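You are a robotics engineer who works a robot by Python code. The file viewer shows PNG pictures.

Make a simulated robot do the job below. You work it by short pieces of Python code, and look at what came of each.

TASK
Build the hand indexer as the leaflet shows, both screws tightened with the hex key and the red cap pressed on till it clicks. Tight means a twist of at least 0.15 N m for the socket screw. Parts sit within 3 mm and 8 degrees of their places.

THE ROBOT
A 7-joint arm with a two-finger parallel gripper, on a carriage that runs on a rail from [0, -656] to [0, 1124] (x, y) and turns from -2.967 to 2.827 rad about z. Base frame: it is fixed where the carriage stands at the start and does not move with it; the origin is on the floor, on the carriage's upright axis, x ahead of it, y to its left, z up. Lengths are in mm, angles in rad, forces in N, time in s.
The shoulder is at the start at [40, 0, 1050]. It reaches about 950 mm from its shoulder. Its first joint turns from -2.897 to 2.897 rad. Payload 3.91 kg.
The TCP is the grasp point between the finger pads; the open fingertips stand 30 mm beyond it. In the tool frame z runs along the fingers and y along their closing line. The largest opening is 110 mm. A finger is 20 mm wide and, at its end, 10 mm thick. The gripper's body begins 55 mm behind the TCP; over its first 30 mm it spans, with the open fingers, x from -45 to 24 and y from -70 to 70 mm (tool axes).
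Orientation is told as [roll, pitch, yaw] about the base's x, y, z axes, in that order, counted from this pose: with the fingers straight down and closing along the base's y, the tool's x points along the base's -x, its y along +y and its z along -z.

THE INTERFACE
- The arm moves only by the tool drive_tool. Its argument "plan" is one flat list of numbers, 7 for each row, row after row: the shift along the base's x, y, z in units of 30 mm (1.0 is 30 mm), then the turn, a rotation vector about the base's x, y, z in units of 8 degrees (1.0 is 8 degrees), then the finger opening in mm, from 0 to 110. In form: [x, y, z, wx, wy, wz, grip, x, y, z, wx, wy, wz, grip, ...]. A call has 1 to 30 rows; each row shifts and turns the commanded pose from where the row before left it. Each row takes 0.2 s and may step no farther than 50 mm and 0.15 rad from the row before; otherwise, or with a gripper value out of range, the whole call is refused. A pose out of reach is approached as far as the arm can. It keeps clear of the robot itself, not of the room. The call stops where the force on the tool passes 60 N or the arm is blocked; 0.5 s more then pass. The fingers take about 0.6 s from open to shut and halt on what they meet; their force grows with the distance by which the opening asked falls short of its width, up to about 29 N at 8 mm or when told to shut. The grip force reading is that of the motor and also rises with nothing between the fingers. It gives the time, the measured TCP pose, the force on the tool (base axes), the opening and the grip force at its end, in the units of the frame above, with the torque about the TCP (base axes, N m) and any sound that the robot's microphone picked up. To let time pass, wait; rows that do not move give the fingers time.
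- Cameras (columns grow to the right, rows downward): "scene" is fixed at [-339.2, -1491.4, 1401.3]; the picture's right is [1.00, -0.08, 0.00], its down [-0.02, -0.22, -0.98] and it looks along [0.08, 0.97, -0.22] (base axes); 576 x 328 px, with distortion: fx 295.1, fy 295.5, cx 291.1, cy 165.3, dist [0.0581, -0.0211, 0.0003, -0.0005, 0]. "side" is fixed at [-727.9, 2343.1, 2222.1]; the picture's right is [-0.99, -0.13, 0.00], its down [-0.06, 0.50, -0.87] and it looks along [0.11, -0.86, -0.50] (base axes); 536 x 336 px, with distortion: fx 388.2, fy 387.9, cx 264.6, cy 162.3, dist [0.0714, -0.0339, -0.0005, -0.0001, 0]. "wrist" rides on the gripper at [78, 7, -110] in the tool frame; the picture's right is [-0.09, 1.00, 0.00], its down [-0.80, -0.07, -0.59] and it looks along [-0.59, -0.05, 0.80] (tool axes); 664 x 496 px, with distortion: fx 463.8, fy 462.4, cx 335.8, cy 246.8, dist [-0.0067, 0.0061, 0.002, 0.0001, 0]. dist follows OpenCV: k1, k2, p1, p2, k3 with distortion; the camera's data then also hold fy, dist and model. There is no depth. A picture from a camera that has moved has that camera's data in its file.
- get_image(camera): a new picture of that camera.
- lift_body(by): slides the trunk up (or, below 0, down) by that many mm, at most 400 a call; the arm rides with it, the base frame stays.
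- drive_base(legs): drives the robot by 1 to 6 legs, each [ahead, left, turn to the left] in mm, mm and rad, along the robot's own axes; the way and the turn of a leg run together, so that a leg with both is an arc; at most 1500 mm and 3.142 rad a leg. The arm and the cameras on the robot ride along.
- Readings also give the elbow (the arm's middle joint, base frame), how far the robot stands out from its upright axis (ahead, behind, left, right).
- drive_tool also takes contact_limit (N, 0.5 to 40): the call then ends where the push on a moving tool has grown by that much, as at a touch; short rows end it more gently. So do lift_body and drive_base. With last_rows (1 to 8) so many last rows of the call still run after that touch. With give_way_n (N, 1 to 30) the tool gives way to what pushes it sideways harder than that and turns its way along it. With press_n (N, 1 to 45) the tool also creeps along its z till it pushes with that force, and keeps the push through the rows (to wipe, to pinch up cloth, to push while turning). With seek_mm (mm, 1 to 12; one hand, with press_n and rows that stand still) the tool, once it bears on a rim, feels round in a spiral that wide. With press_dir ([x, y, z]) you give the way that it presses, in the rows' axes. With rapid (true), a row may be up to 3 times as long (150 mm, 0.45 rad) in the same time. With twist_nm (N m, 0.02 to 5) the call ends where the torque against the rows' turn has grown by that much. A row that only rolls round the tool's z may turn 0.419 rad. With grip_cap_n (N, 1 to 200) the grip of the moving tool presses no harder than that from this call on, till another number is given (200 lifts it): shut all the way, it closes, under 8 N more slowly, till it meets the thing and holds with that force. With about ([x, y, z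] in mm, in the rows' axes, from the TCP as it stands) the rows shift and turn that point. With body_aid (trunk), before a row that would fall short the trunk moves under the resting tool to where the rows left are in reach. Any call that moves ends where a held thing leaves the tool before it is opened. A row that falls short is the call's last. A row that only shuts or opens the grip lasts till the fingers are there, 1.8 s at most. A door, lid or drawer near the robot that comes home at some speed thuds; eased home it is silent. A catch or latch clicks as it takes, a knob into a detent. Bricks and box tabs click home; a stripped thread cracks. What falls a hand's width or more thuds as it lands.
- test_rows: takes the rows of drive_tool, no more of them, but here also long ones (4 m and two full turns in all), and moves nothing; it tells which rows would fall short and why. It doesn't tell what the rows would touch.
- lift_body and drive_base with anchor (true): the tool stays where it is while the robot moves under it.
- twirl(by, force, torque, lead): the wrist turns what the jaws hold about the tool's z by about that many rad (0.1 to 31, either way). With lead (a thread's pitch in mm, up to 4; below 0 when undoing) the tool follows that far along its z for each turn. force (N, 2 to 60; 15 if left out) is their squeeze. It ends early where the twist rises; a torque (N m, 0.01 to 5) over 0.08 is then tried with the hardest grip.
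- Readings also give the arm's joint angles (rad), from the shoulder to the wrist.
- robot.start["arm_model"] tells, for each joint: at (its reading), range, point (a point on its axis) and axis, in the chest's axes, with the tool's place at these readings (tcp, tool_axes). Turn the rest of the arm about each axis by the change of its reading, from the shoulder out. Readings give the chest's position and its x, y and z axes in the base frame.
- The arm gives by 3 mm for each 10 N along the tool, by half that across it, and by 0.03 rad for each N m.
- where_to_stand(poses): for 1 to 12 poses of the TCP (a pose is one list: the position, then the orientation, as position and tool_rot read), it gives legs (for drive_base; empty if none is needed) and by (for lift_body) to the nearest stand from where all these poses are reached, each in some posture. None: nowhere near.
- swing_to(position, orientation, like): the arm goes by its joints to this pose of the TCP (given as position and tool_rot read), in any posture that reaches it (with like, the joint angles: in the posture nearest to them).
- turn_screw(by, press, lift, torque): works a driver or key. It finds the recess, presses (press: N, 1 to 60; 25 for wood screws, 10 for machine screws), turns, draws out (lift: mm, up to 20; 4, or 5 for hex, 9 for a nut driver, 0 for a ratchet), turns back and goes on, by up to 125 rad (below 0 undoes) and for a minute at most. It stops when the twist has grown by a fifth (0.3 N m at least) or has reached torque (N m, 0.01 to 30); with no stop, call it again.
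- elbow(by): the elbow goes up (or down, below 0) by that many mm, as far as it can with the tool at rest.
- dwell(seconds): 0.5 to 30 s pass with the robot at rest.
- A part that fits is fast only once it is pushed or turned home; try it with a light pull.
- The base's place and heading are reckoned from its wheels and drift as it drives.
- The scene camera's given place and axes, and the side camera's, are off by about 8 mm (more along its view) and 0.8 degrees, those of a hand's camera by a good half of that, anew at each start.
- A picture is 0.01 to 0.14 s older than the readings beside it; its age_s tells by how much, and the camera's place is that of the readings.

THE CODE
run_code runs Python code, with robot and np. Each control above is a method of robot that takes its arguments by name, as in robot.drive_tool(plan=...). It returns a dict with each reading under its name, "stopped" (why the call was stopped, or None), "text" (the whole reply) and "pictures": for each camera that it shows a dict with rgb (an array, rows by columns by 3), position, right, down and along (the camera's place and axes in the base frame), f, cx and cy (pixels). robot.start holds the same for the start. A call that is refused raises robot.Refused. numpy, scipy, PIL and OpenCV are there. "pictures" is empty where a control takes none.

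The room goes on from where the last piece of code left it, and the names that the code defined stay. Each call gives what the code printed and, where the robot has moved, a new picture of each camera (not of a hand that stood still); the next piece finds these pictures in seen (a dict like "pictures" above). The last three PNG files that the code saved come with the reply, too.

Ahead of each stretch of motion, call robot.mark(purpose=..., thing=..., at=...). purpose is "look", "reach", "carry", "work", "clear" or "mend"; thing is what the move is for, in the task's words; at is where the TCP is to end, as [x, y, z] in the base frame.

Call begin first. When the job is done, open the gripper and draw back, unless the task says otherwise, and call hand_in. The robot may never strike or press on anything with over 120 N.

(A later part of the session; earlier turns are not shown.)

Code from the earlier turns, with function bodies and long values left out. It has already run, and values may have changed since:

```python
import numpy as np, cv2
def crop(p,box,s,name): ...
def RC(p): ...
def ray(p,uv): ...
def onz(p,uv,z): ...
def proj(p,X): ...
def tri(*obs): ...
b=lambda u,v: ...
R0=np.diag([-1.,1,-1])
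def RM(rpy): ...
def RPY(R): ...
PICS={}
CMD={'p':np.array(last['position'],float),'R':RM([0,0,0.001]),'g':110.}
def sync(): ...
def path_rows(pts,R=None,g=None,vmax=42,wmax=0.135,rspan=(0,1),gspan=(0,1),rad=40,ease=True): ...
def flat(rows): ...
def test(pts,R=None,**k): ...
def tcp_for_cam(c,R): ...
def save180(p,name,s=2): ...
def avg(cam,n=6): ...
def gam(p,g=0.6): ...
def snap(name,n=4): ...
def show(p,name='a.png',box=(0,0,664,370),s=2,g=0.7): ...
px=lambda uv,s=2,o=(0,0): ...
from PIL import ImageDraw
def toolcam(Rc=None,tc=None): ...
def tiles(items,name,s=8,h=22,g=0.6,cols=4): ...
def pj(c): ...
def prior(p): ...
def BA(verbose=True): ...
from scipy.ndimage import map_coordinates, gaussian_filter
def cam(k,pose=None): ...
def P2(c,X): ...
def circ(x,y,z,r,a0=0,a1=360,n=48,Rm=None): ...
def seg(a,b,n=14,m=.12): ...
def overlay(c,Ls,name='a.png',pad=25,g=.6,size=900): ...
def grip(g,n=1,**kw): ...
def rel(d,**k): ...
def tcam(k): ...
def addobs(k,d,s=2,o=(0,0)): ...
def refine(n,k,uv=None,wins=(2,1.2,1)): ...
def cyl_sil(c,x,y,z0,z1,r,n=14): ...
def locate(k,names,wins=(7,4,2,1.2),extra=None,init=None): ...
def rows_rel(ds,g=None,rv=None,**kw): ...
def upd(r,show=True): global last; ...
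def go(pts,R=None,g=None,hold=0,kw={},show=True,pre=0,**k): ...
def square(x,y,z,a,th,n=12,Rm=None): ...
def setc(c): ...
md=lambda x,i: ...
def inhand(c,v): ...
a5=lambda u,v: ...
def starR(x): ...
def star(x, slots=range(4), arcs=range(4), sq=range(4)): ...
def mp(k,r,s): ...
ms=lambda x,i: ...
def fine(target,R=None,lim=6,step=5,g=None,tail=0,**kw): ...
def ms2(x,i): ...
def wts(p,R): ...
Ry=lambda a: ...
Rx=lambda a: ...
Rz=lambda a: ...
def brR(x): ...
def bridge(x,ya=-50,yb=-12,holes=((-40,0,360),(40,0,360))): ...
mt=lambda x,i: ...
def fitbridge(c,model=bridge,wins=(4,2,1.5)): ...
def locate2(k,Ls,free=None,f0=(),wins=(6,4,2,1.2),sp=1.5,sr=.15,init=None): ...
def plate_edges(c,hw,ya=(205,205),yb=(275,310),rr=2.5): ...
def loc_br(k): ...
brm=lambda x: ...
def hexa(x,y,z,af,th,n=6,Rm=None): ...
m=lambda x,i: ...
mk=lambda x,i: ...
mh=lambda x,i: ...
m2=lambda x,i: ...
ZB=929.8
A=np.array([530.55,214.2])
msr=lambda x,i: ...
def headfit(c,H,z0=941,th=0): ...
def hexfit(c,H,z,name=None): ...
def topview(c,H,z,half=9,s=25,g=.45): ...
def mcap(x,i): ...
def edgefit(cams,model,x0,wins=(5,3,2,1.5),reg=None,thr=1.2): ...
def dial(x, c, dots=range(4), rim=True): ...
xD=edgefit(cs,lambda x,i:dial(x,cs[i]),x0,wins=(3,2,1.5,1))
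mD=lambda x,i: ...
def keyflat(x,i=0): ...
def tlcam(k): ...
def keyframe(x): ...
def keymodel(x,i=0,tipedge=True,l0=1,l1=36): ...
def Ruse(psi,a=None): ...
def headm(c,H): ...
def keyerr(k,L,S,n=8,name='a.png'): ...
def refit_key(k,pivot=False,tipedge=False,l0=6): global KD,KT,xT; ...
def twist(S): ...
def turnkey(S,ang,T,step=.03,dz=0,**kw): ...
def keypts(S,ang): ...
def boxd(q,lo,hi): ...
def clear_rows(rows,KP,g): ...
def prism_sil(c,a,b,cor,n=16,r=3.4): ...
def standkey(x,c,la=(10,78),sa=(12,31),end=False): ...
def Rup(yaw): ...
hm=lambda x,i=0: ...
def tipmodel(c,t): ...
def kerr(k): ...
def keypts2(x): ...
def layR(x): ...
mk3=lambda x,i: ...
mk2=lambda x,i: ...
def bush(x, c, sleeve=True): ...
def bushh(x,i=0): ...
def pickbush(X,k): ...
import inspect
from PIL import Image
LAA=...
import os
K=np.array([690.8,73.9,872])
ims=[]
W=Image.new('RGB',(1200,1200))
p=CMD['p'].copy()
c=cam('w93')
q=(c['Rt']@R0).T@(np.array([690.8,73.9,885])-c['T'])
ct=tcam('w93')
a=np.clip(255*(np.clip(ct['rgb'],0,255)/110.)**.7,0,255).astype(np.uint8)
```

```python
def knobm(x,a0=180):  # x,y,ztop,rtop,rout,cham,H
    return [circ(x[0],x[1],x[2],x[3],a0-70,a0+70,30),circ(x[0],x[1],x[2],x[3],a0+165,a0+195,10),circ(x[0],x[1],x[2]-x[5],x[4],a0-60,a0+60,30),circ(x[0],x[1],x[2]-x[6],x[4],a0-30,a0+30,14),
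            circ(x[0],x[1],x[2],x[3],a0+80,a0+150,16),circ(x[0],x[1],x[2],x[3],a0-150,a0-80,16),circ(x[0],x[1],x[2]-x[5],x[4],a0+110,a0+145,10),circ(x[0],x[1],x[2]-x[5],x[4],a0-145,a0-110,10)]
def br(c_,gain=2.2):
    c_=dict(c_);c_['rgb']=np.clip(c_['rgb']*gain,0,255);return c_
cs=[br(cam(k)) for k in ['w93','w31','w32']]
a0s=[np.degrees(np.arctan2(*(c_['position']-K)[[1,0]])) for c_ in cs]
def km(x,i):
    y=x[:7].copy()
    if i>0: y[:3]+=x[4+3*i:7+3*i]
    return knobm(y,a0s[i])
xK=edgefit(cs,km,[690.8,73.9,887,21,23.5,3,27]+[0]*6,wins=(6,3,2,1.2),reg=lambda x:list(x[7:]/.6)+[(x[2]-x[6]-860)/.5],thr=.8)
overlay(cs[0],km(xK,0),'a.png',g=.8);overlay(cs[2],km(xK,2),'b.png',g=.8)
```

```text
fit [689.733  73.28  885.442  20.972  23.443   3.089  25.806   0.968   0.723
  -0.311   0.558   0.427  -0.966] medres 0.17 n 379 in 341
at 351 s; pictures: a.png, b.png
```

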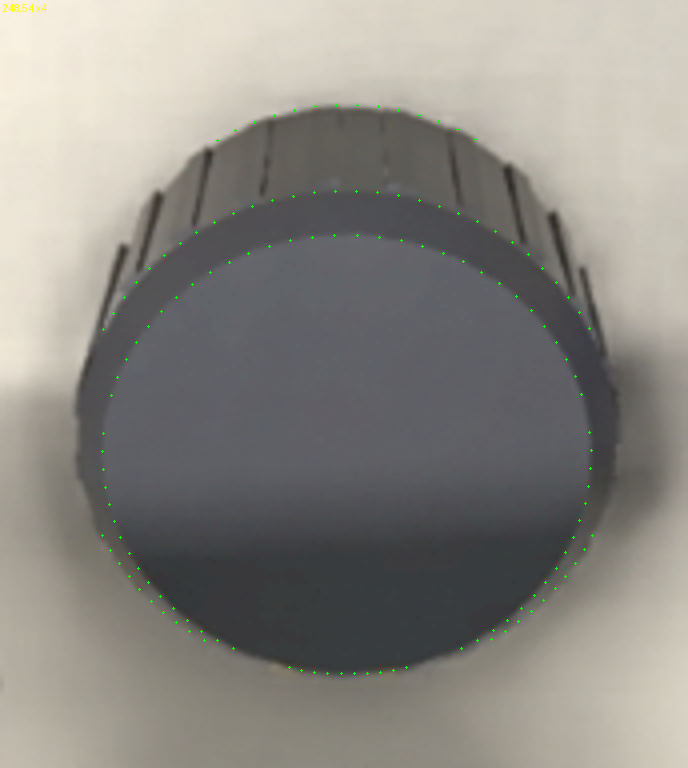

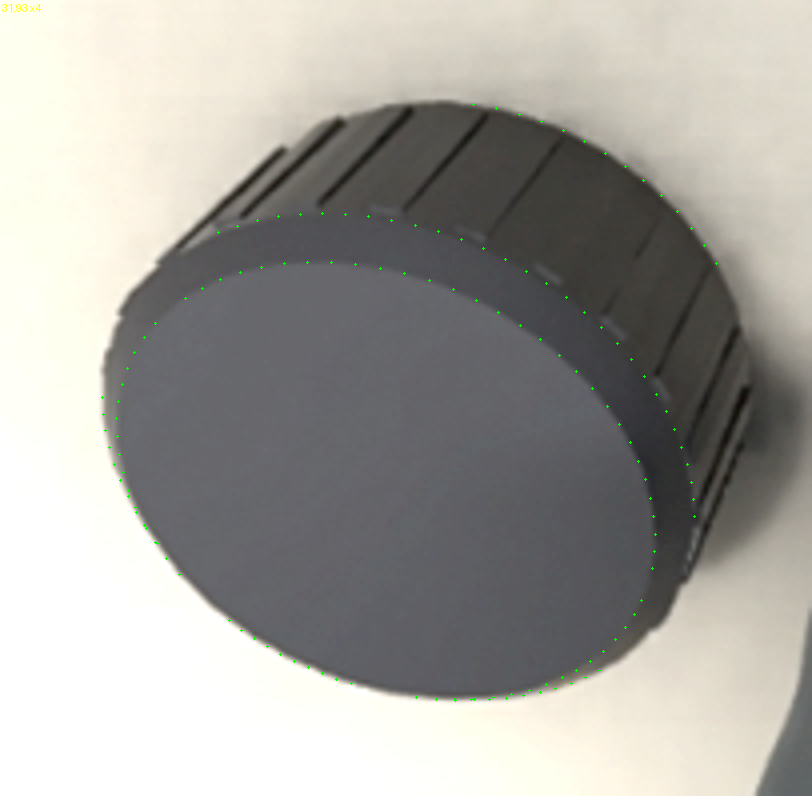

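```python
def kpar(i):
    y=xK[:7].copy()
    if i>0: y[:3]+=xK[4+3*i:7+3*i]
    return y
def unwrap(c_,y,a0,a1,r):
    th=np.radians(np.arange(a0,a1,.125));zz=np.arange(-1,-27,-.15)
    P=np.stack(np.broadcast_arrays(y[0]+r*np.cos(th)[None],y[1]+r*np.sin(th)[None],y[2]+zz[:,None]),-1)
    U=P2(c_,P.reshape(-1,3));g=c_['rgb'].mean(2)
    return map_coordinates(g,[U[:,1],U[:,0]],order=3).reshape(len(zz),len(th))
rows=[unwrap(cs[i],kpar(i),75,250,23.6) for i in range(3)]
im=Image.fromarray(np.clip(np.vstack(rows)*3,0,255).astype(np.uint8)).convert('RGB');d=ImageDraw.Draw(im)
for a in range(75,250,15): d.line(((a-75)*8,0,(a-75)*8,8),fill=(255,0,0));d.text(((a-75)*8+2,0),str(a),fill=(255,255,0))
im.save('a.png')
def radprof(c_,y,z,r,a0,a1,w=.7):
    th=np.radians(np.arange(a0,a1,.5));s=np.arange(-w,w+.01,.02)
    P=np.stack(np.broadcast_arrays(y[0]+(r+s)[None]*np.cos(th)[:,None],y[1]+(r+s)[None]*np.sin(th)[:,None],z),-1)
    U=P2(c_,P.reshape(-1,3));V=np.stack([map_coordinates(gaussian_filter(c_['rgb'][...,ch],.5),[U[:,1],U[:,0]],order=3).reshape(len(th),len(s)) for ch in range(3)],-1)
    G=np.linalg.norm(np.gradient(V,axis=1),axis=2)**3
    return th,(G*s).sum(1)/G.sum(1)
from scipy.ndimage import gaussian_filter1d
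cs0=[cam(k) for k in ['w93','w31','w32']]
for i in range(3):
    y=kpar(i);a0=a0s[i]
    for nm,z,r,lo,hi in [('topnear',y[2],y[3],a0-80,a0+80),('topfar',y[2],y[3],a0+150,a0+210),('cham',y[2]-y[5],y[4],a0-60,a0+60)]:
        th,e=radprof(cs0[i],y,z,r,lo,hi);e=e-gaussian_filter1d(e,16);w=np.hanning(len(e))**.5
        Z={n:(e*w*np.exp(1j*n*th)).sum()/w.sum()*2 for n in range(14,70)}
        b=sorted(Z,key=lambda n:-abs(Z[n]))[:3]
        print(i,nm,[(n,round(abs(Z[n]),3)) for n in b],'|',[(n,round(abs(Z[n]),3),round(np.degrees(np.angle(Z[n]))/n%(360/n),2)) for n in (24,28,32,36,40,48)])
```

```text
0 topnear [(32, np.float64(0.024)), (31, np.float64(0.022)), (15, np.float64(0.019))] | [(24, np.float64(0.007), np.float64(13.43)), (28, np.float64(0.002), np.float64(2.67)), (32, np.float64(0.024), np.float64(3.7)), (36, np.float64(0.014), np.float64(1.29)), (40, np.float64(0.01), np.float64(3.41)), (48, np.float64(0.012), np.float64(2.26))]
0 topfar [(17, np.float64(0.059)), (16, np.float64(0.059)), (15, np.float64(0.056))] | [(24, np.float64(0.032), np.float64(9.94)), (28, np.float64(0.047), np.float64(8.99)), (32, np.float64(0.015), np.float64(8.55)), (36, np.float64(0.021), np.float64(0.74)), (40, np.float64(0.019), np.float64(1.2)), (48, np.float64(0.001), np.float64(3.02))]
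0 cham [(27, np.float64(0.068)), (28, np.float64(0.059)), (26, np.float64(0.056))] | [(24, np.float64(0.02), np.float64(10.5)), (28, np.float64(0.059), np.float64(11.14)), (32, np.float64(0.034), np.float64(4.36)), (36, np.float64(0.02), np.float64(7.21)), (40, np.float64(0.007), np.float64(5.63)), (48, np.float64(0.033), np.float64(3.51))]
1 topnear [(31, np.float64(0.033)), (32, np.float64(0.03)), (30, np.float64(0.029))] | [(24, np.float64(0.012), np.float64(13.59)), (28, np.float64(0.007), np.float64(9.31)), (32, np.float64(0.03), np.float64(3.78)), (36, np.float64(0.006), np.float64(9.84)), (40, np.float64(0.008), np.float64(8.62)), (48, np.float64(0.009), np.float64(3.5))]
1 topfar [(31, np.float64(0.046)), (32, np.float64(0.045)), (30, np.float64(0.045))] | [(24, np.float64(0.013), np.float64(2.55)), (28, np.float64(0.037), np.float64(10.15)), (32, np.float64(0.045), np.float64(3.58)), (36, np.float64(0.025), np.float64(8.32)), (40, np.float64(0.003), np.float64(5.28)), (48, np.float64(0.019), np.float64(5.57))]
1 cham [(26, np.float64(0.148)), (27, np.float64(0.145)), (25, np.float64(0.126))] | [(24, np.float64(0.092), np.float64(0.05)), (28, np.float64(0.114), np.float64(6.6)), (32, np.float64(0.046), np.float64(4.6)), (36, np.float64(0.053), np.float64(2.42)), (40, np.float64(0.02), np.float64(5.45)), (48, np.float64(0.031), np.float64(3.76))]
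2 topnear [(32, np.float64(0.036)), (33, np.float64(0.032)), (31, np.float64(0.028))] | [(24, np.float64(0.006), np.float64(3.4)), (28, np.float64(0.01), np.float64(1.52)), (32, np.float64(0.036), np.float64(3.44)), (36, np.float64(0.006), np.float64(2.41)), (40, np.float64(0.002), np.float64(7.32)), (48, np.float64(0.003), np.float64(2.36))]
2 topfar [(34, np.float64(0.04)), (33, np.float64(0.04)), (35, np.float64(0.039))] | [(24, np.float64(0.005), np.float64(9.5)), (28, np.float64(0.017), np.float64(9.74)), (32, np.float64(0.038), np.float64(2.41)), (36, np.float64(0.036), np.float64(6.81)), (40, np.float64(0.023), np.float64(1.25)), (48, np.float64(0.016), np.float64(1.38))]
2 cham [(26, np.float64(0.188)), (27, np.float64(0.174)), (25, np.float64(0.169))] | [(24, np.float64(0.129), np.float64(14.6)), (28, np.float64(0.128), np.float64(5.56)), (32, np.float64(0.052), np.float64(5.71)), (36, np.float64(0.015), np.float64(6.29)), (40, np.float64(0.044), np.float64(1.68)), (48, np.float64(0.018), np.float64(6.64))]
at 351 s; pictures: a.png
```

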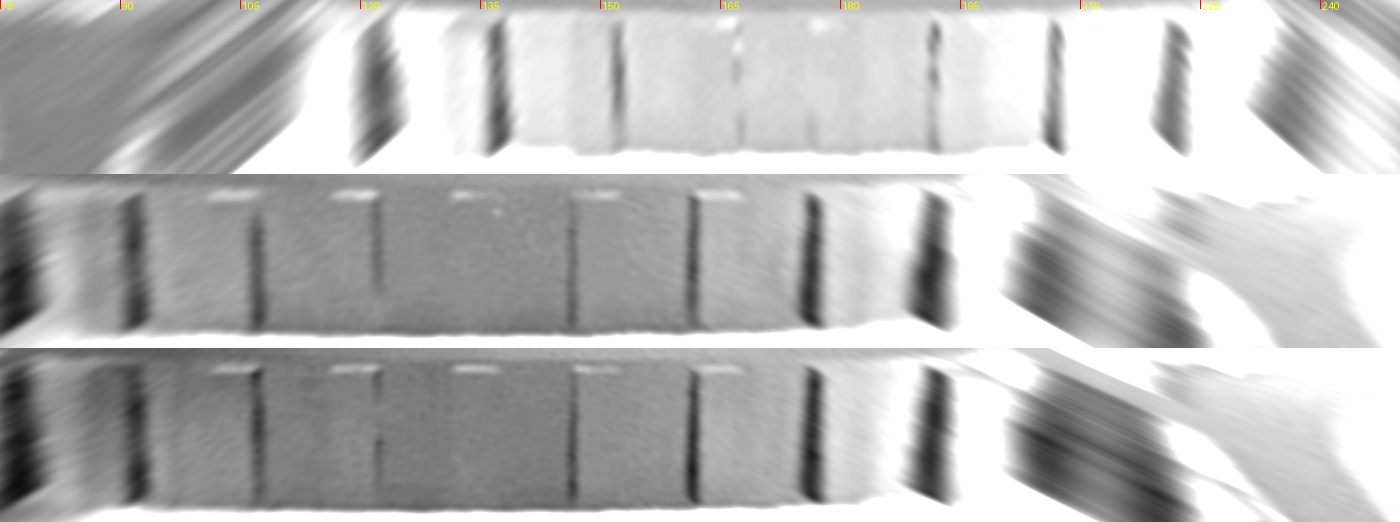

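```python
outs=[]
for i in range(3):
    y=kpar(i);s=np.arange(-24,24,.1);X,Y=np.meshgrid(s,-s);rr=np.hypot(X,Y)
    Z=y[2]-np.clip(rr-y[3],0,None)*y[5]/(y[4]-y[3])
    U=P2(cs0[i],np.stack([y[0]+X,y[1]+Y,Z],-1).reshape(-1,3));g=map_coordinates(cs0[i]['rgb'].mean(2),[U[:,1],U[:,0]],order=3).reshape(X.shape)
    o=np.zeros_like(g)
    for m in (rr<20.3,(rr>21.4)&(rr<23)):
        lo=gaussian_filter(g*m,20)/(gaussian_filter(m*1.,20)+1e-9);o+=(g-lo)*m
    outs.append(o)
outs.append(np.mean(outs,0)*1.5)
Image.fromarray(np.clip(128+np.block([[outs[0],outs[1]],[outs[2],outs[3]]])*60,0,255).astype(np.uint8)).save('a.png')
```

```text
at 351 s; pictures: a.png
```

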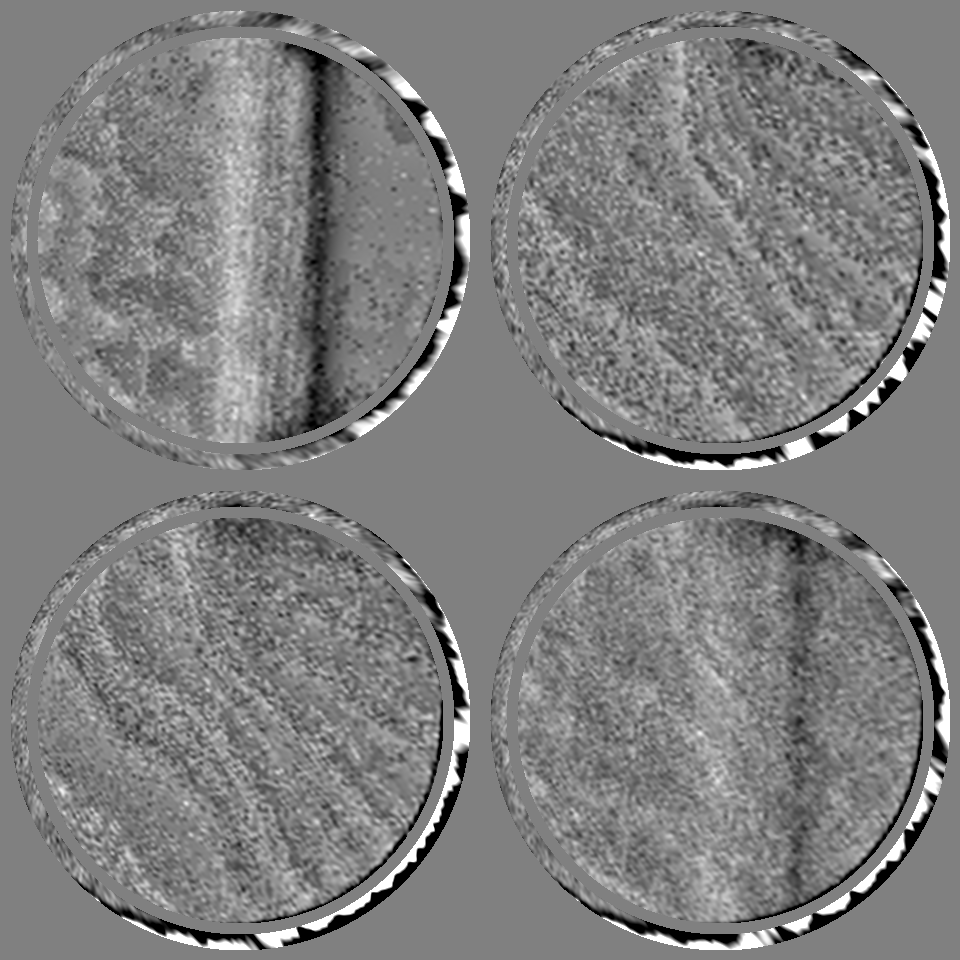

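```python
c=cam('w93');setc(c);q=(c['Rt']@R0).T@(xK[:3]-c['T']);print(q)
fine(CMD['p']+[q[0]*.8,q[1]*.6,q[2]+10.5],lim=4);grip(0)
snap('w94',n=8);ct=tcam('w94')
def knobh(x,i=0):
    L=knobm(np.r_[x[:3],xK[3:7]]);return L[:6]
xkh=edgefit(br(ct),knobh,[0,0,-11],wins=(7,3,2,1.2),thr=.8);overlay(br(ct),knobh(xkh),'b.png')
def ribs(ct,x,name='a.png'):
    r=unwrap(br(ct),np.r_[x[:3],xK[3:7]],105,255,23.6)
    im=Image.fromarray(np.clip(r*2.5,0,255).astype(np.uint8)).convert('RGB');d=ImageDraw.Draw(im)
    for a in range(105,255,15): d.line(((a-105)*8,0,(a-105)*8,8),fill=(255,0,0));d.text(((a-105)*8+2,0),str(a),fill=(255,255,0))
    im.save(name)
    from scipy.signal import find_peaks
    pr=gaussian_filter1d(r[30:120].mean(0),2);pk,_=find_peaks(-pr,prominence=2);print('dark lines',105+pk/8)
ribs(cs0[0],xK);ribs(ct,xkh)
```

```text
[ -1.131  -1.777 -43.115]
t 353.0 p [692.3, 71.5, 894.0] rot [-0.003, 0.001, 0.0] F [0.5, -0.8, -0.1] T [0.04, 0.0, 0.01] gap 63.1 gf 0.0 stop None {}
t 354.0 p [692.3, 71.5, 894.1] rot [-0.003, 0.001, 0.0] F [-0.7, -0.7, 0.4] T [-0.01, 0.01, 0.02] gap 45.9 gf 29.4 stop None {'mean force': [-0.12, 0.15, -0.03]}
fit [-1.215 -0.12  -8.826] medres 0.19 n 107 in 95
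dark lines [122.125 131.75  137.125 152.125 166.875 191.625 206.75  211.875 221.75
 237.   ]
dark lines [120.625 130.625 136.125 151.375 166.25  175.25  191.    206.125 221.125
 236.75 ]
at 354 s; pictures: scene, wrist, side, b.png, a.png
```

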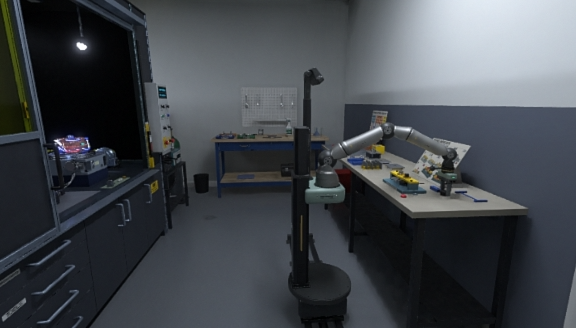

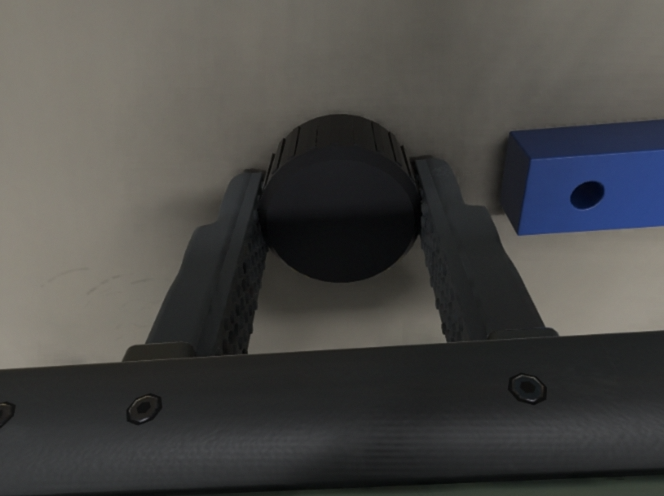

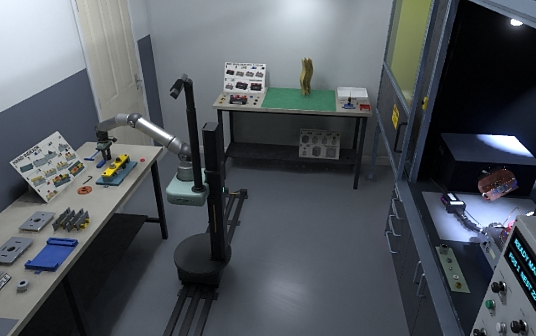

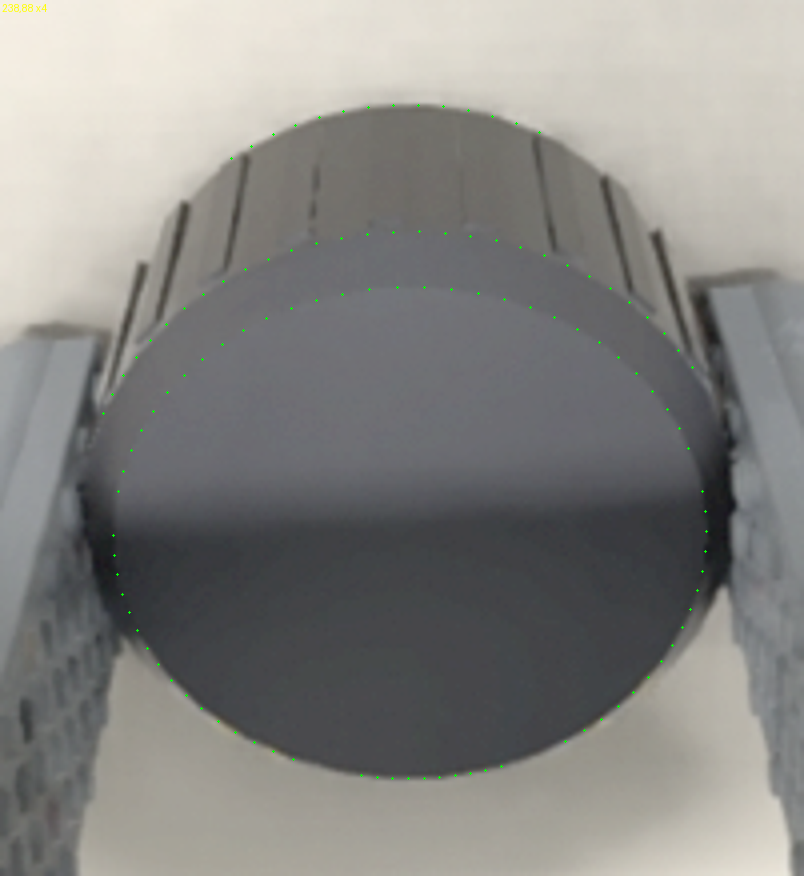

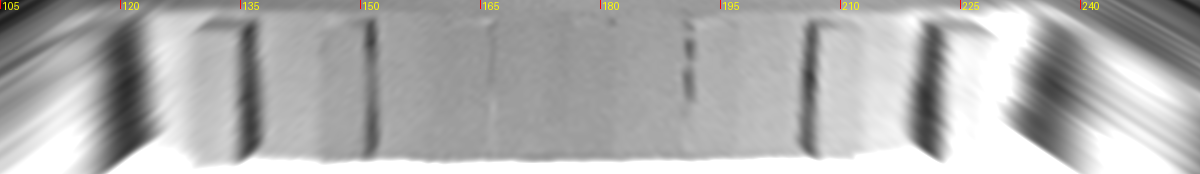

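```python
c_=br(cam('w91'))
xsq=edgefit(c_,lambda x,i:square(x[0],x[1],x[2],x[3],x[4]),[*A[:2],954.3,20,0],wins=(3,2,1.2),reg=lambda x:[(x[2]-954.3)/.3],thr=.8);overlay(c_,square(*xsq),'b.png')
yawK=xsq[4]-np.radians(13.7);RK=Rz(yawK)@R0
off=Rz(yawK)@xkh;tg=np.array([A[0]-off[0],A[1]-off[1],997.])
sync();p=CMD['p'].copy()
robot.mark(purpose='carry',thing='black knob',at=[tg[0],tg[1],972])
go([[p[0],p[1],960],[p[0]-40,p[1]+35,1012],[tg[0],tg[1],1016],tg],R=RK,hold=1)
snap('w95')
LK=[seg([502.55,123,ZB],[502.55,320,ZB],60,0),seg([558.55,123,ZB],[558.55,160,ZB],14,0),seg([506,119.5,ZB],[555,119.5,ZB],20,0),LAA[-1],seg([558.55,325,ZB],[558.55,360,ZB],10,0)]
c,LL=locate2('w95',LK,sr=.1);overlay(c,LL,'a.png');KB=np.array([0,0,-25.8]);print(inhand(c,xkh+KB),yawK)
```

```text
fit [530.24  213.865 954.3    19.957   0.004] medres 0.12 n 39 in 37
t 356.5 p [529.5, 213.7, 997.9] rot [-0.001, 0.003, -0.232] F [-0.2, 0.3, -1.1] T [-0.01, -0.06, 0.0] gap 45.9 gf 28.3 stop None {}
fit [ 0.2    0.507 -1.178  0.014  0.009  0.025] medres 0.07 n 97 in 91
w95 T [529.818 213.933 995.627] rpy [-0.0022, 0.0024, -0.2324]
[528.511 214.041 961.005] -0.2354889673431546
at 356 s; pictures: scene, wrist, side, b.png, a.png
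```

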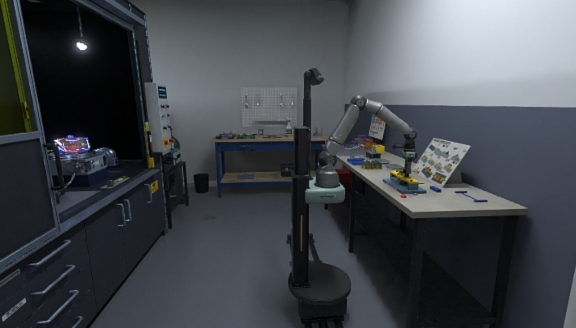

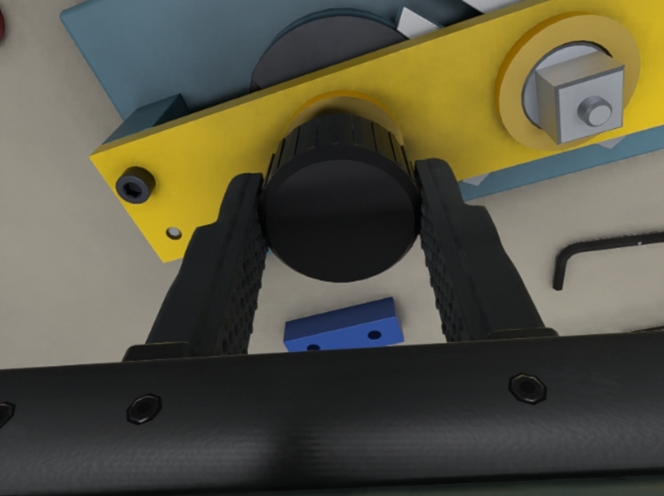

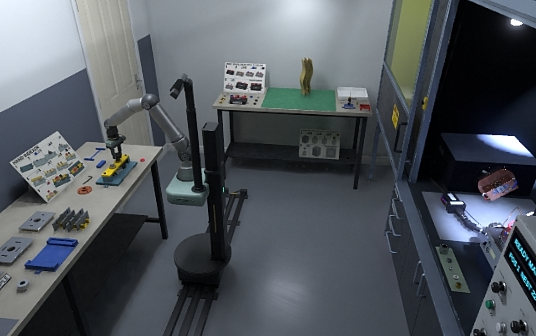

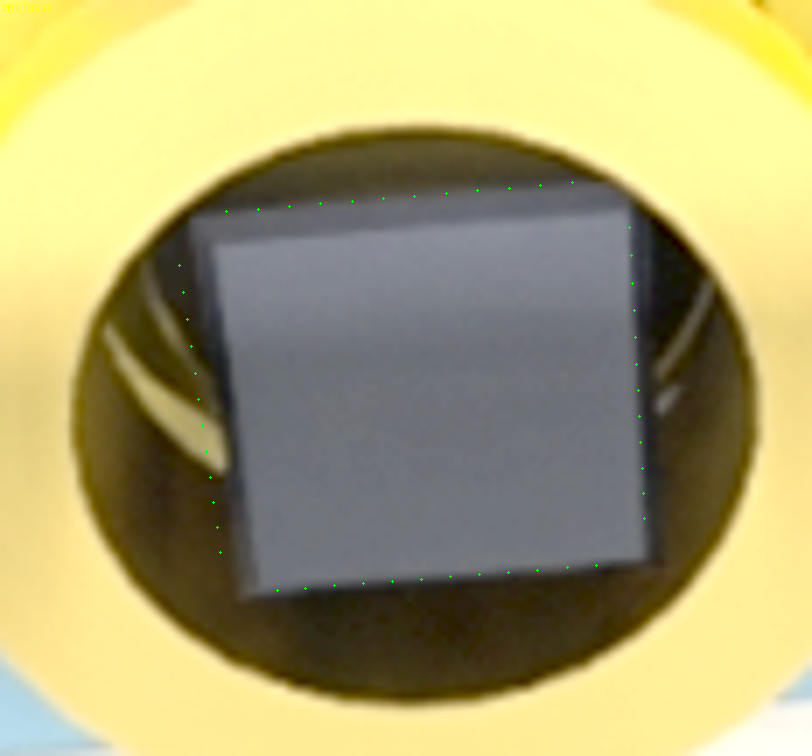

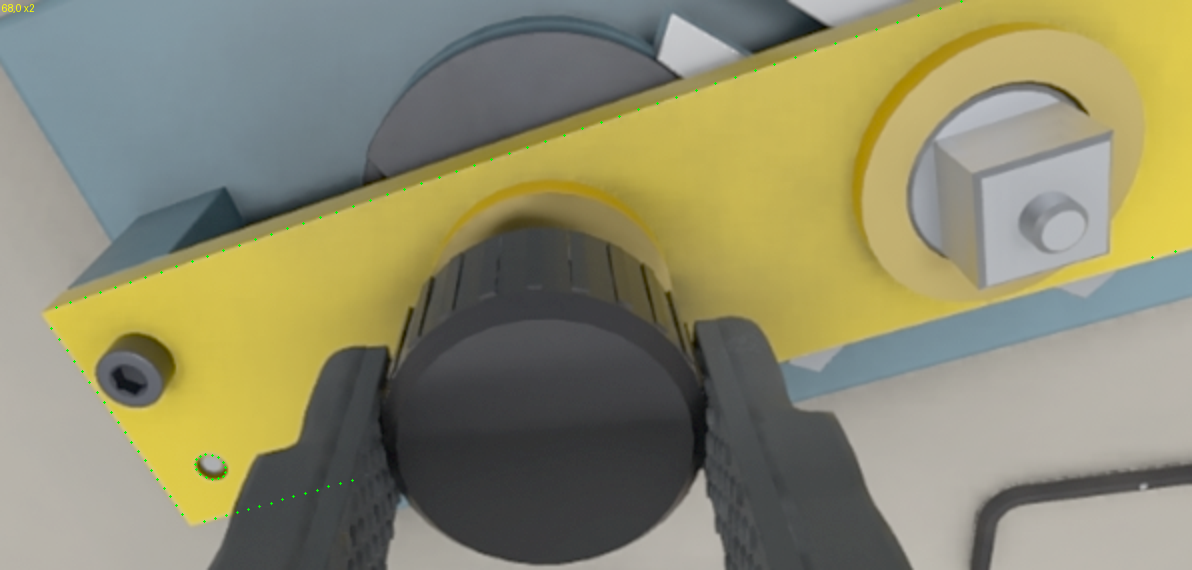

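```python
AS=np.array([530.6,214.45])
LK=[seg([502.55,123,ZB],[502.55,300,ZB],60,0),seg([558.55,121,ZB],[558.55,130,ZB],6,0),seg([506,119.5,ZB],[555,119.5,ZB],20,0),LAA[-1],seg([558.55,325,ZB],[558.55,350,ZB],10,0),seg([558.55,262,ZB],[558.55,295,ZB],12,0)]
setc(c);e=AS-inhand(c,xkh+KB)[:2]
fine(CMD['p']+[e[0]*.75,e[1]*.75,-4.5],lim=3,step=2)
snap('w96');c,LL=locate2('w96',LK,sr=.1);overlay(c,LL,'a.png')
xkh=edgefit(br(tcam('w96')),knobh,xkh,wins=(3,2,1.2),thr=.8);print(inhand(c,xkh+KB))
```

```text
t 357.5 p [532.0, 214.5, 992.2] rot [-0.001, 0.003, -0.232] F [0.2, 0.2, 0.9] T [0.04, 0.0, 0.0] gap 45.9 gf 28.8 stop None {}
fit [-0.336 -0.091 -0.177 -0.017 -0.     0.138] medres 0.08 n 111 in 110
w96 T [531.513 214.598 991.585] rpy [-0.0018, 0.002, -0.2314]
fit [-1.311 -0.136 -8.697] medres 0.22 n 105 in 94
[530.123 214.723 957.091]
at 357 s; pictures: scene, wrist, side, a.png
```

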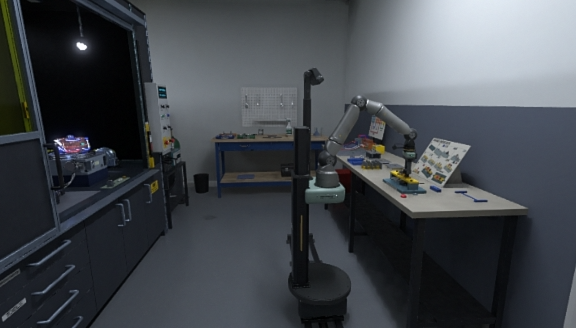

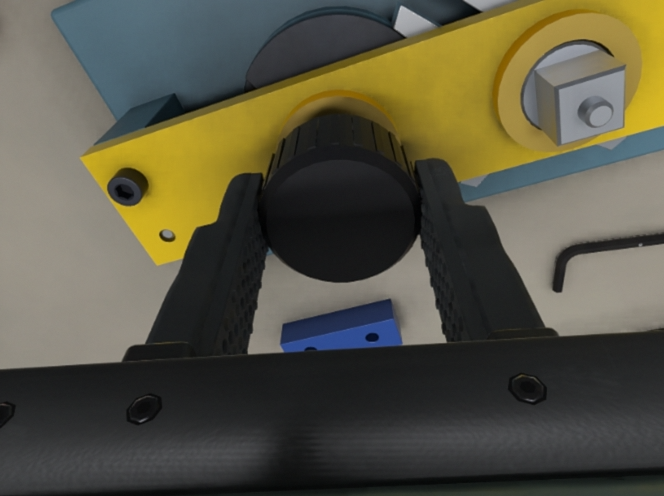

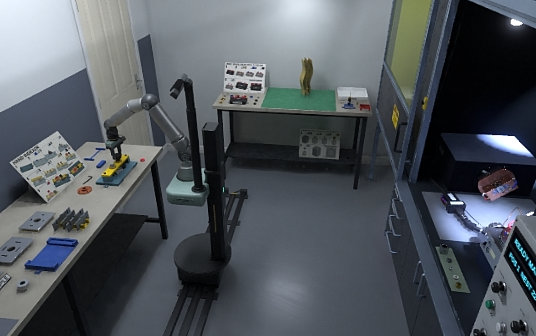

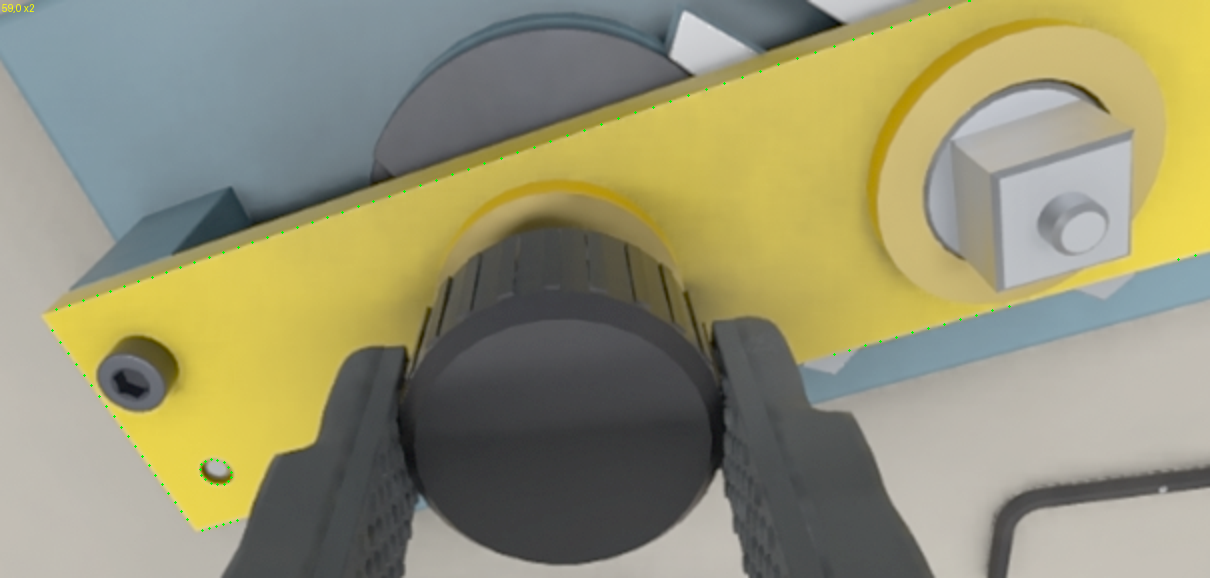

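```python
setc(c);e=AS-inhand(c,xkh+KB)[:2]
rows_rel([[e[0]*.6,e[1]*.6,-1.5]]+[[0,0,-1.5]]*4+[[0,0,-3]]*5,contact_limit=4)
snap('w97');c,LL=locate2('w97',LK,sr=.1);overlay(c,LL,'a.png');print(inhand(c,xkh+KB))
```

```text
t 358.5 p [532.5, 214.4, 992.2] rot [-0.001, 0.003, -0.232] F [0.0, -0.3, 0.7] T [-0.03, 0.0, -0.01] gap 45.9 gf 29.0 stop stopped in row 3: the force on the tool changed by as much as was asked; the commanded pose now lies on the row's line, as far along as the tool got {}
fit [-0.464  0.052 -0.697 -0.018  0.005  0.13 ] medres 0.09 n 111 in 110
w97 T [531.854 214.685 991.08 ] rpy [-0.0019, 0.0019, -0.2314]
[530.467 214.804 956.585]
at 359 s; pictures: scene, wrist, side, a.png
```

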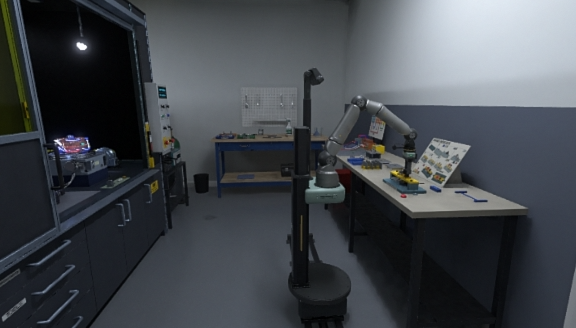

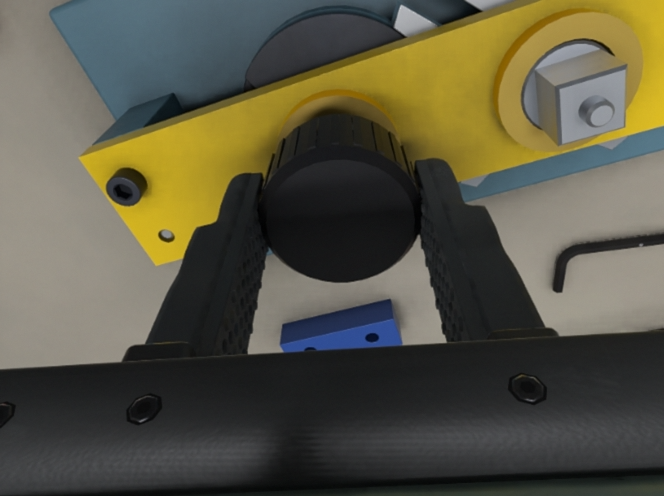

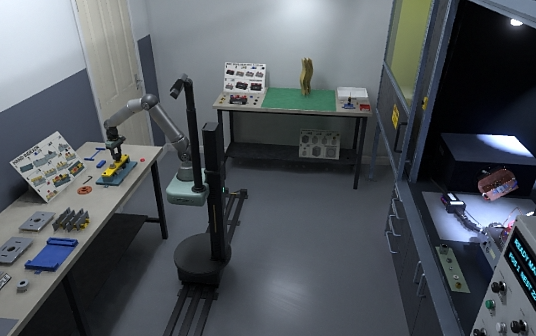

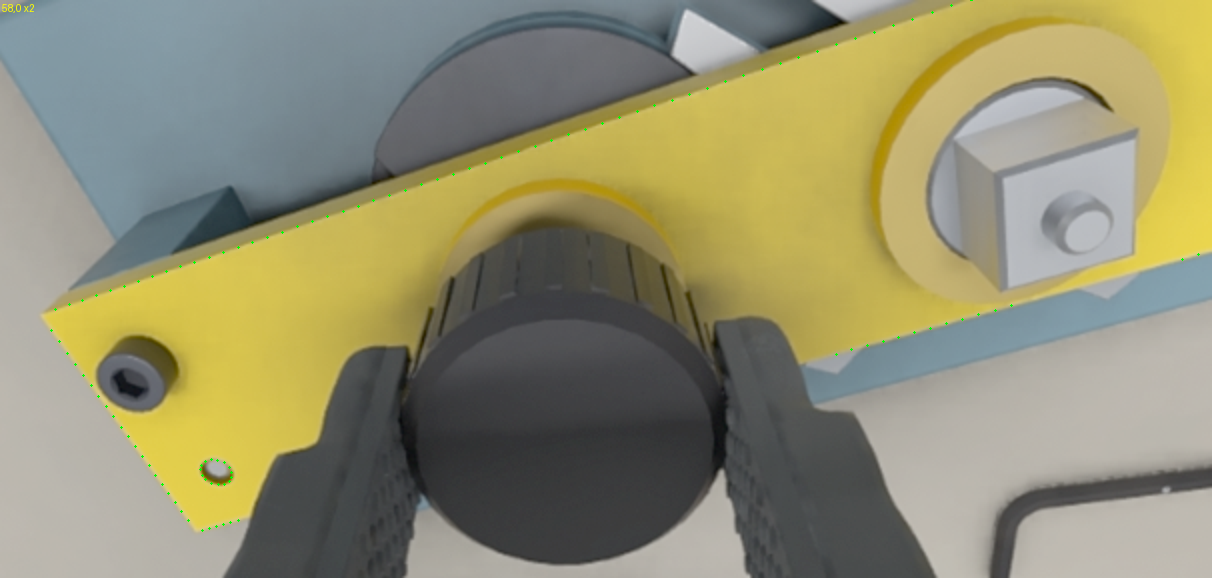

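```python
setc(c)
yaw2=yawK+np.pi/4;off=Rz(yaw2)@xkh;tg=np.r_[AS-off[:2],c['T'][2]+1.5];d=tg-CMD['p'];dy=yaw2-RPY(c['Rt'])[2]
n=6
rows_rel([[0,0,1.5,0,0,0]]+[[d[0]/n,d[1]/n,0,0,0,dy/n]]*n+[[0,0,0,0,0,0]])
snap('w98')
LK2=[seg([502.55,123,ZB],[502.55,180,ZB],24,0),seg([502.55,185,ZB],[502.55,262,ZB],24,0),seg([558.55,122,ZB],[558.55,175,ZB],20,0),seg([506,119.5,ZB],[555,119.5,ZB],20,0),LAA[-1],seg([502.55,280,ZB],[502.55,340,ZB],24,0)]
c,LL=locate2('w98',LK2,sr=.1);overlay(c,LL,'a.png');print(inhand(c,xkh+KB),yaw2)
```

```text
t 360.4 p [531.8, 214.8, 994.5] rot [-0.001, 0.002, 0.544] F [0.2, 0.4, -0.2] T [-0.02, 0.0, 0.0] gap 45.9 gf 29.4 stop None {}
fit [ 0.329 -0.574 -0.702  0.003  0.005  0.052] medres 0.07 n 106 in 102
w98 T [531.758 214.374 993.464] rpy [-0.0011, 0.0022, 0.5458]
[530.664 213.505 958.97 ] 0.5499091960542937
at 360 s; pictures: scene, wrist, side, a.png
```

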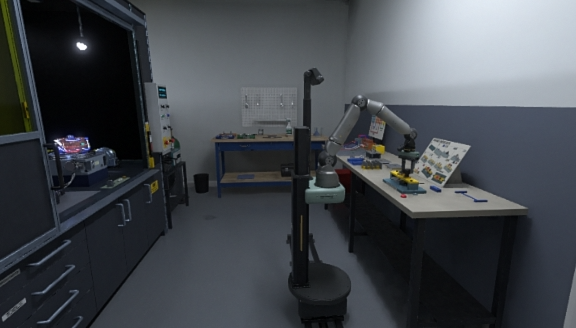

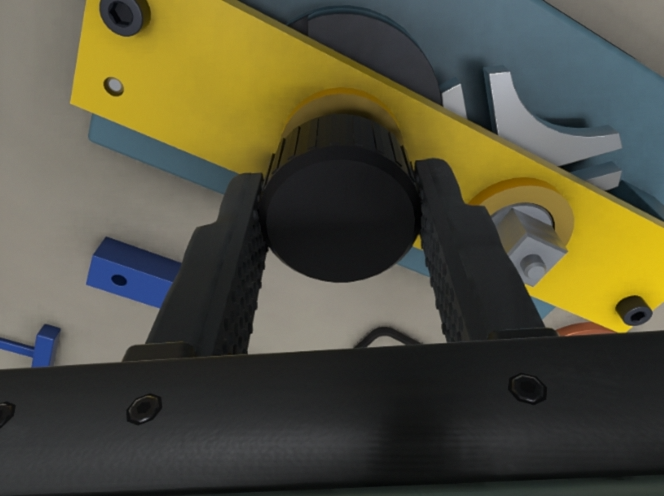

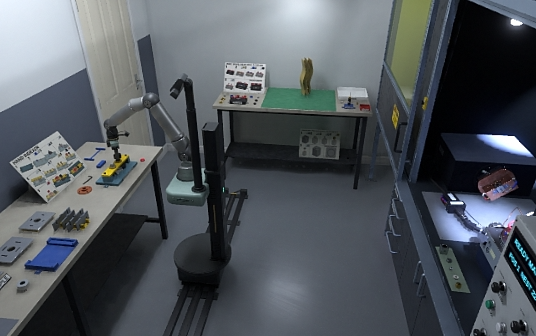

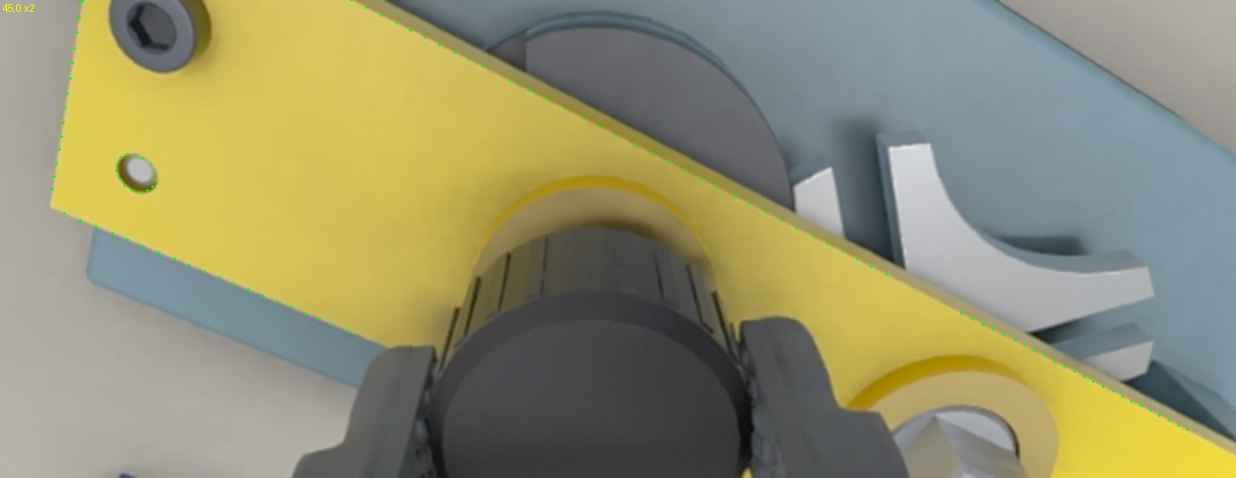

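```python
setc(c);e=AS-inhand(c,xkh+KB)[:2]
rows_rel([[e[0]*.8,e[1]*.8,-1.]]+[[0,0,-1.5]]*5+[[0,0,-3]]*5,contact_limit=4)
snap('w99');c,LL=locate2('w99',LK2,sr=.1);overlay(c,LL,'a.png');print(inhand(c,xkh+KB))
```

```text
t 363.2 p [530.6, 215.4, 974.1] rot [-0.001, 0.002, 0.543] F [0.3, 0.6, 1.2] T [-0.04, -0.03, 0.0] gap 45.9 gf 29.0 stop stopped in row 11: the force on the tool changed by as much as was asked; the commanded pose now lies on the row's line, as far along as the tool got {}
fit [ 0.744 -0.539 -0.947  0.008  0.006  0.051] medres 0.07 n 109 in 103
w99 T [531.567 215.258 973.433] rpy [-0.0014, 0.002, 0.5434]
[530.481 214.388 938.939]
at 363 s; pictures: scene, wrist, side, a.png
```

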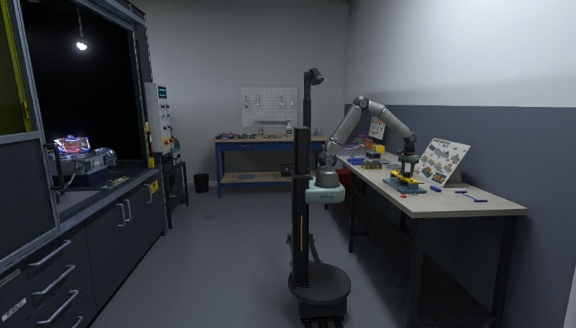

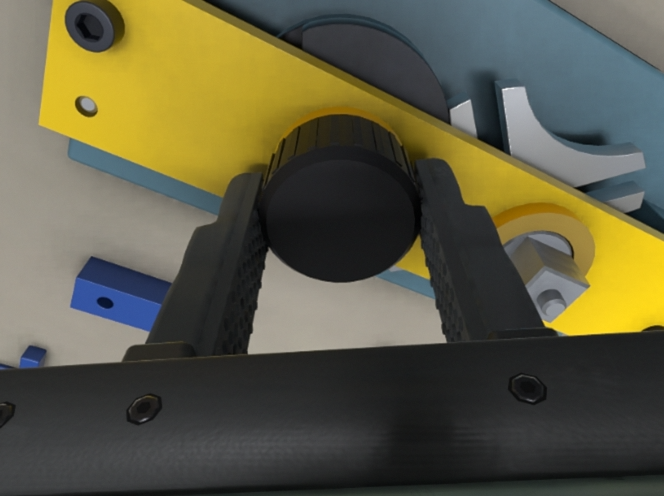

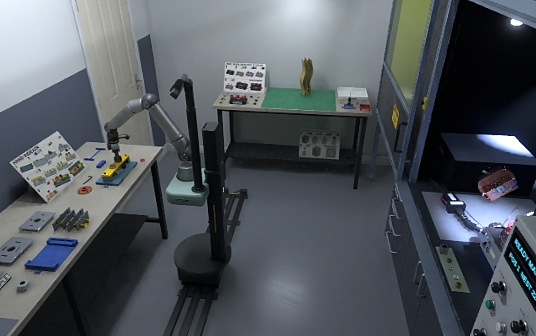

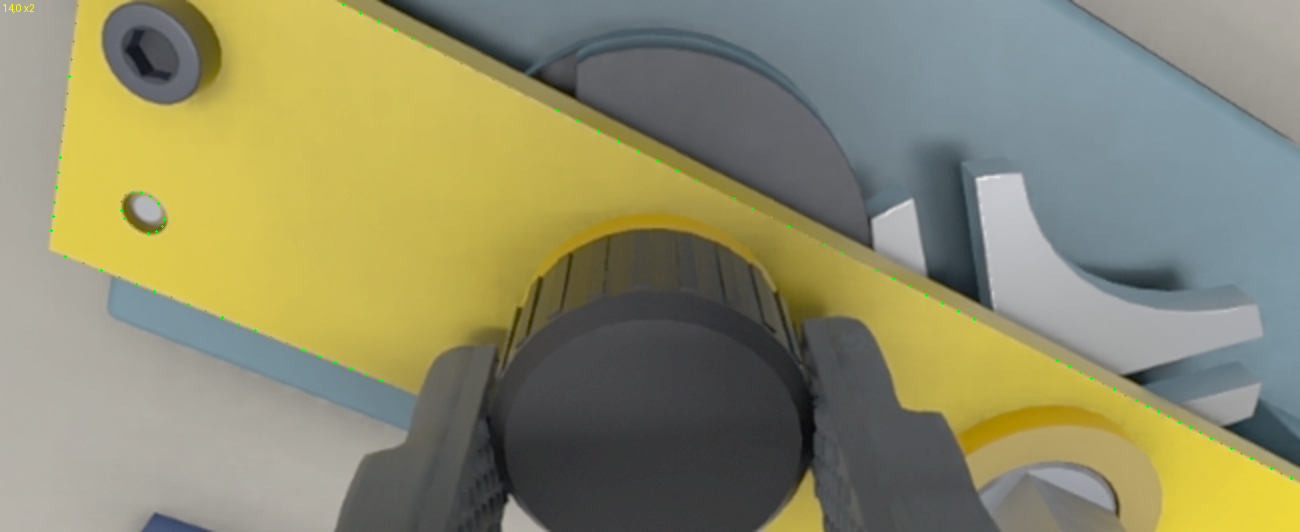

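```python
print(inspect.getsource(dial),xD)
sync();setc(c);p=CMD['p'].copy()
robot.mark(purpose='clear',thing='black knob',at=[p[0],p[1],1012])
grip(58)
robot.mark(purpose='reach',thing='orange dial',at=[635.8,471.5,899.5])
go([[p[0],p[1],1020],[615,400,1015],[635.8,471.5,970],[635.8,471.5,917]],R=Rz(-.603)@R0,g=54,hold=1)
snap('w100');c=cam('w100')
```

```text
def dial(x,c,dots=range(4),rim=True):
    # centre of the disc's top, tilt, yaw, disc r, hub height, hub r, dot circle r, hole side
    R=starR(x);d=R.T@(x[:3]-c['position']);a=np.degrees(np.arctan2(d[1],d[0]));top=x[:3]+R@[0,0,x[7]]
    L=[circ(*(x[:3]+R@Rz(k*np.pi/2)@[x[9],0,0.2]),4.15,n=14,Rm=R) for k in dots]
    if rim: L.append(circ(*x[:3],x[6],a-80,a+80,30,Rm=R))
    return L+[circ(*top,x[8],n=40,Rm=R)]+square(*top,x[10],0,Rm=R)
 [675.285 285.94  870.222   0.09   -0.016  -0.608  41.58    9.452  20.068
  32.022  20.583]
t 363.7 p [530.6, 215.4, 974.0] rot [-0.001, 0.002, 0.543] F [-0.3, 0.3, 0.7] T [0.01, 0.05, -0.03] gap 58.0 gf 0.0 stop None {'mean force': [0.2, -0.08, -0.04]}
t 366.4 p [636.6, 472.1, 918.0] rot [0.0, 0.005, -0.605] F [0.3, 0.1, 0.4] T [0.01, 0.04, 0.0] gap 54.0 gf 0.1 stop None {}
at 366 s; pictures: scene, wrist, side
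```

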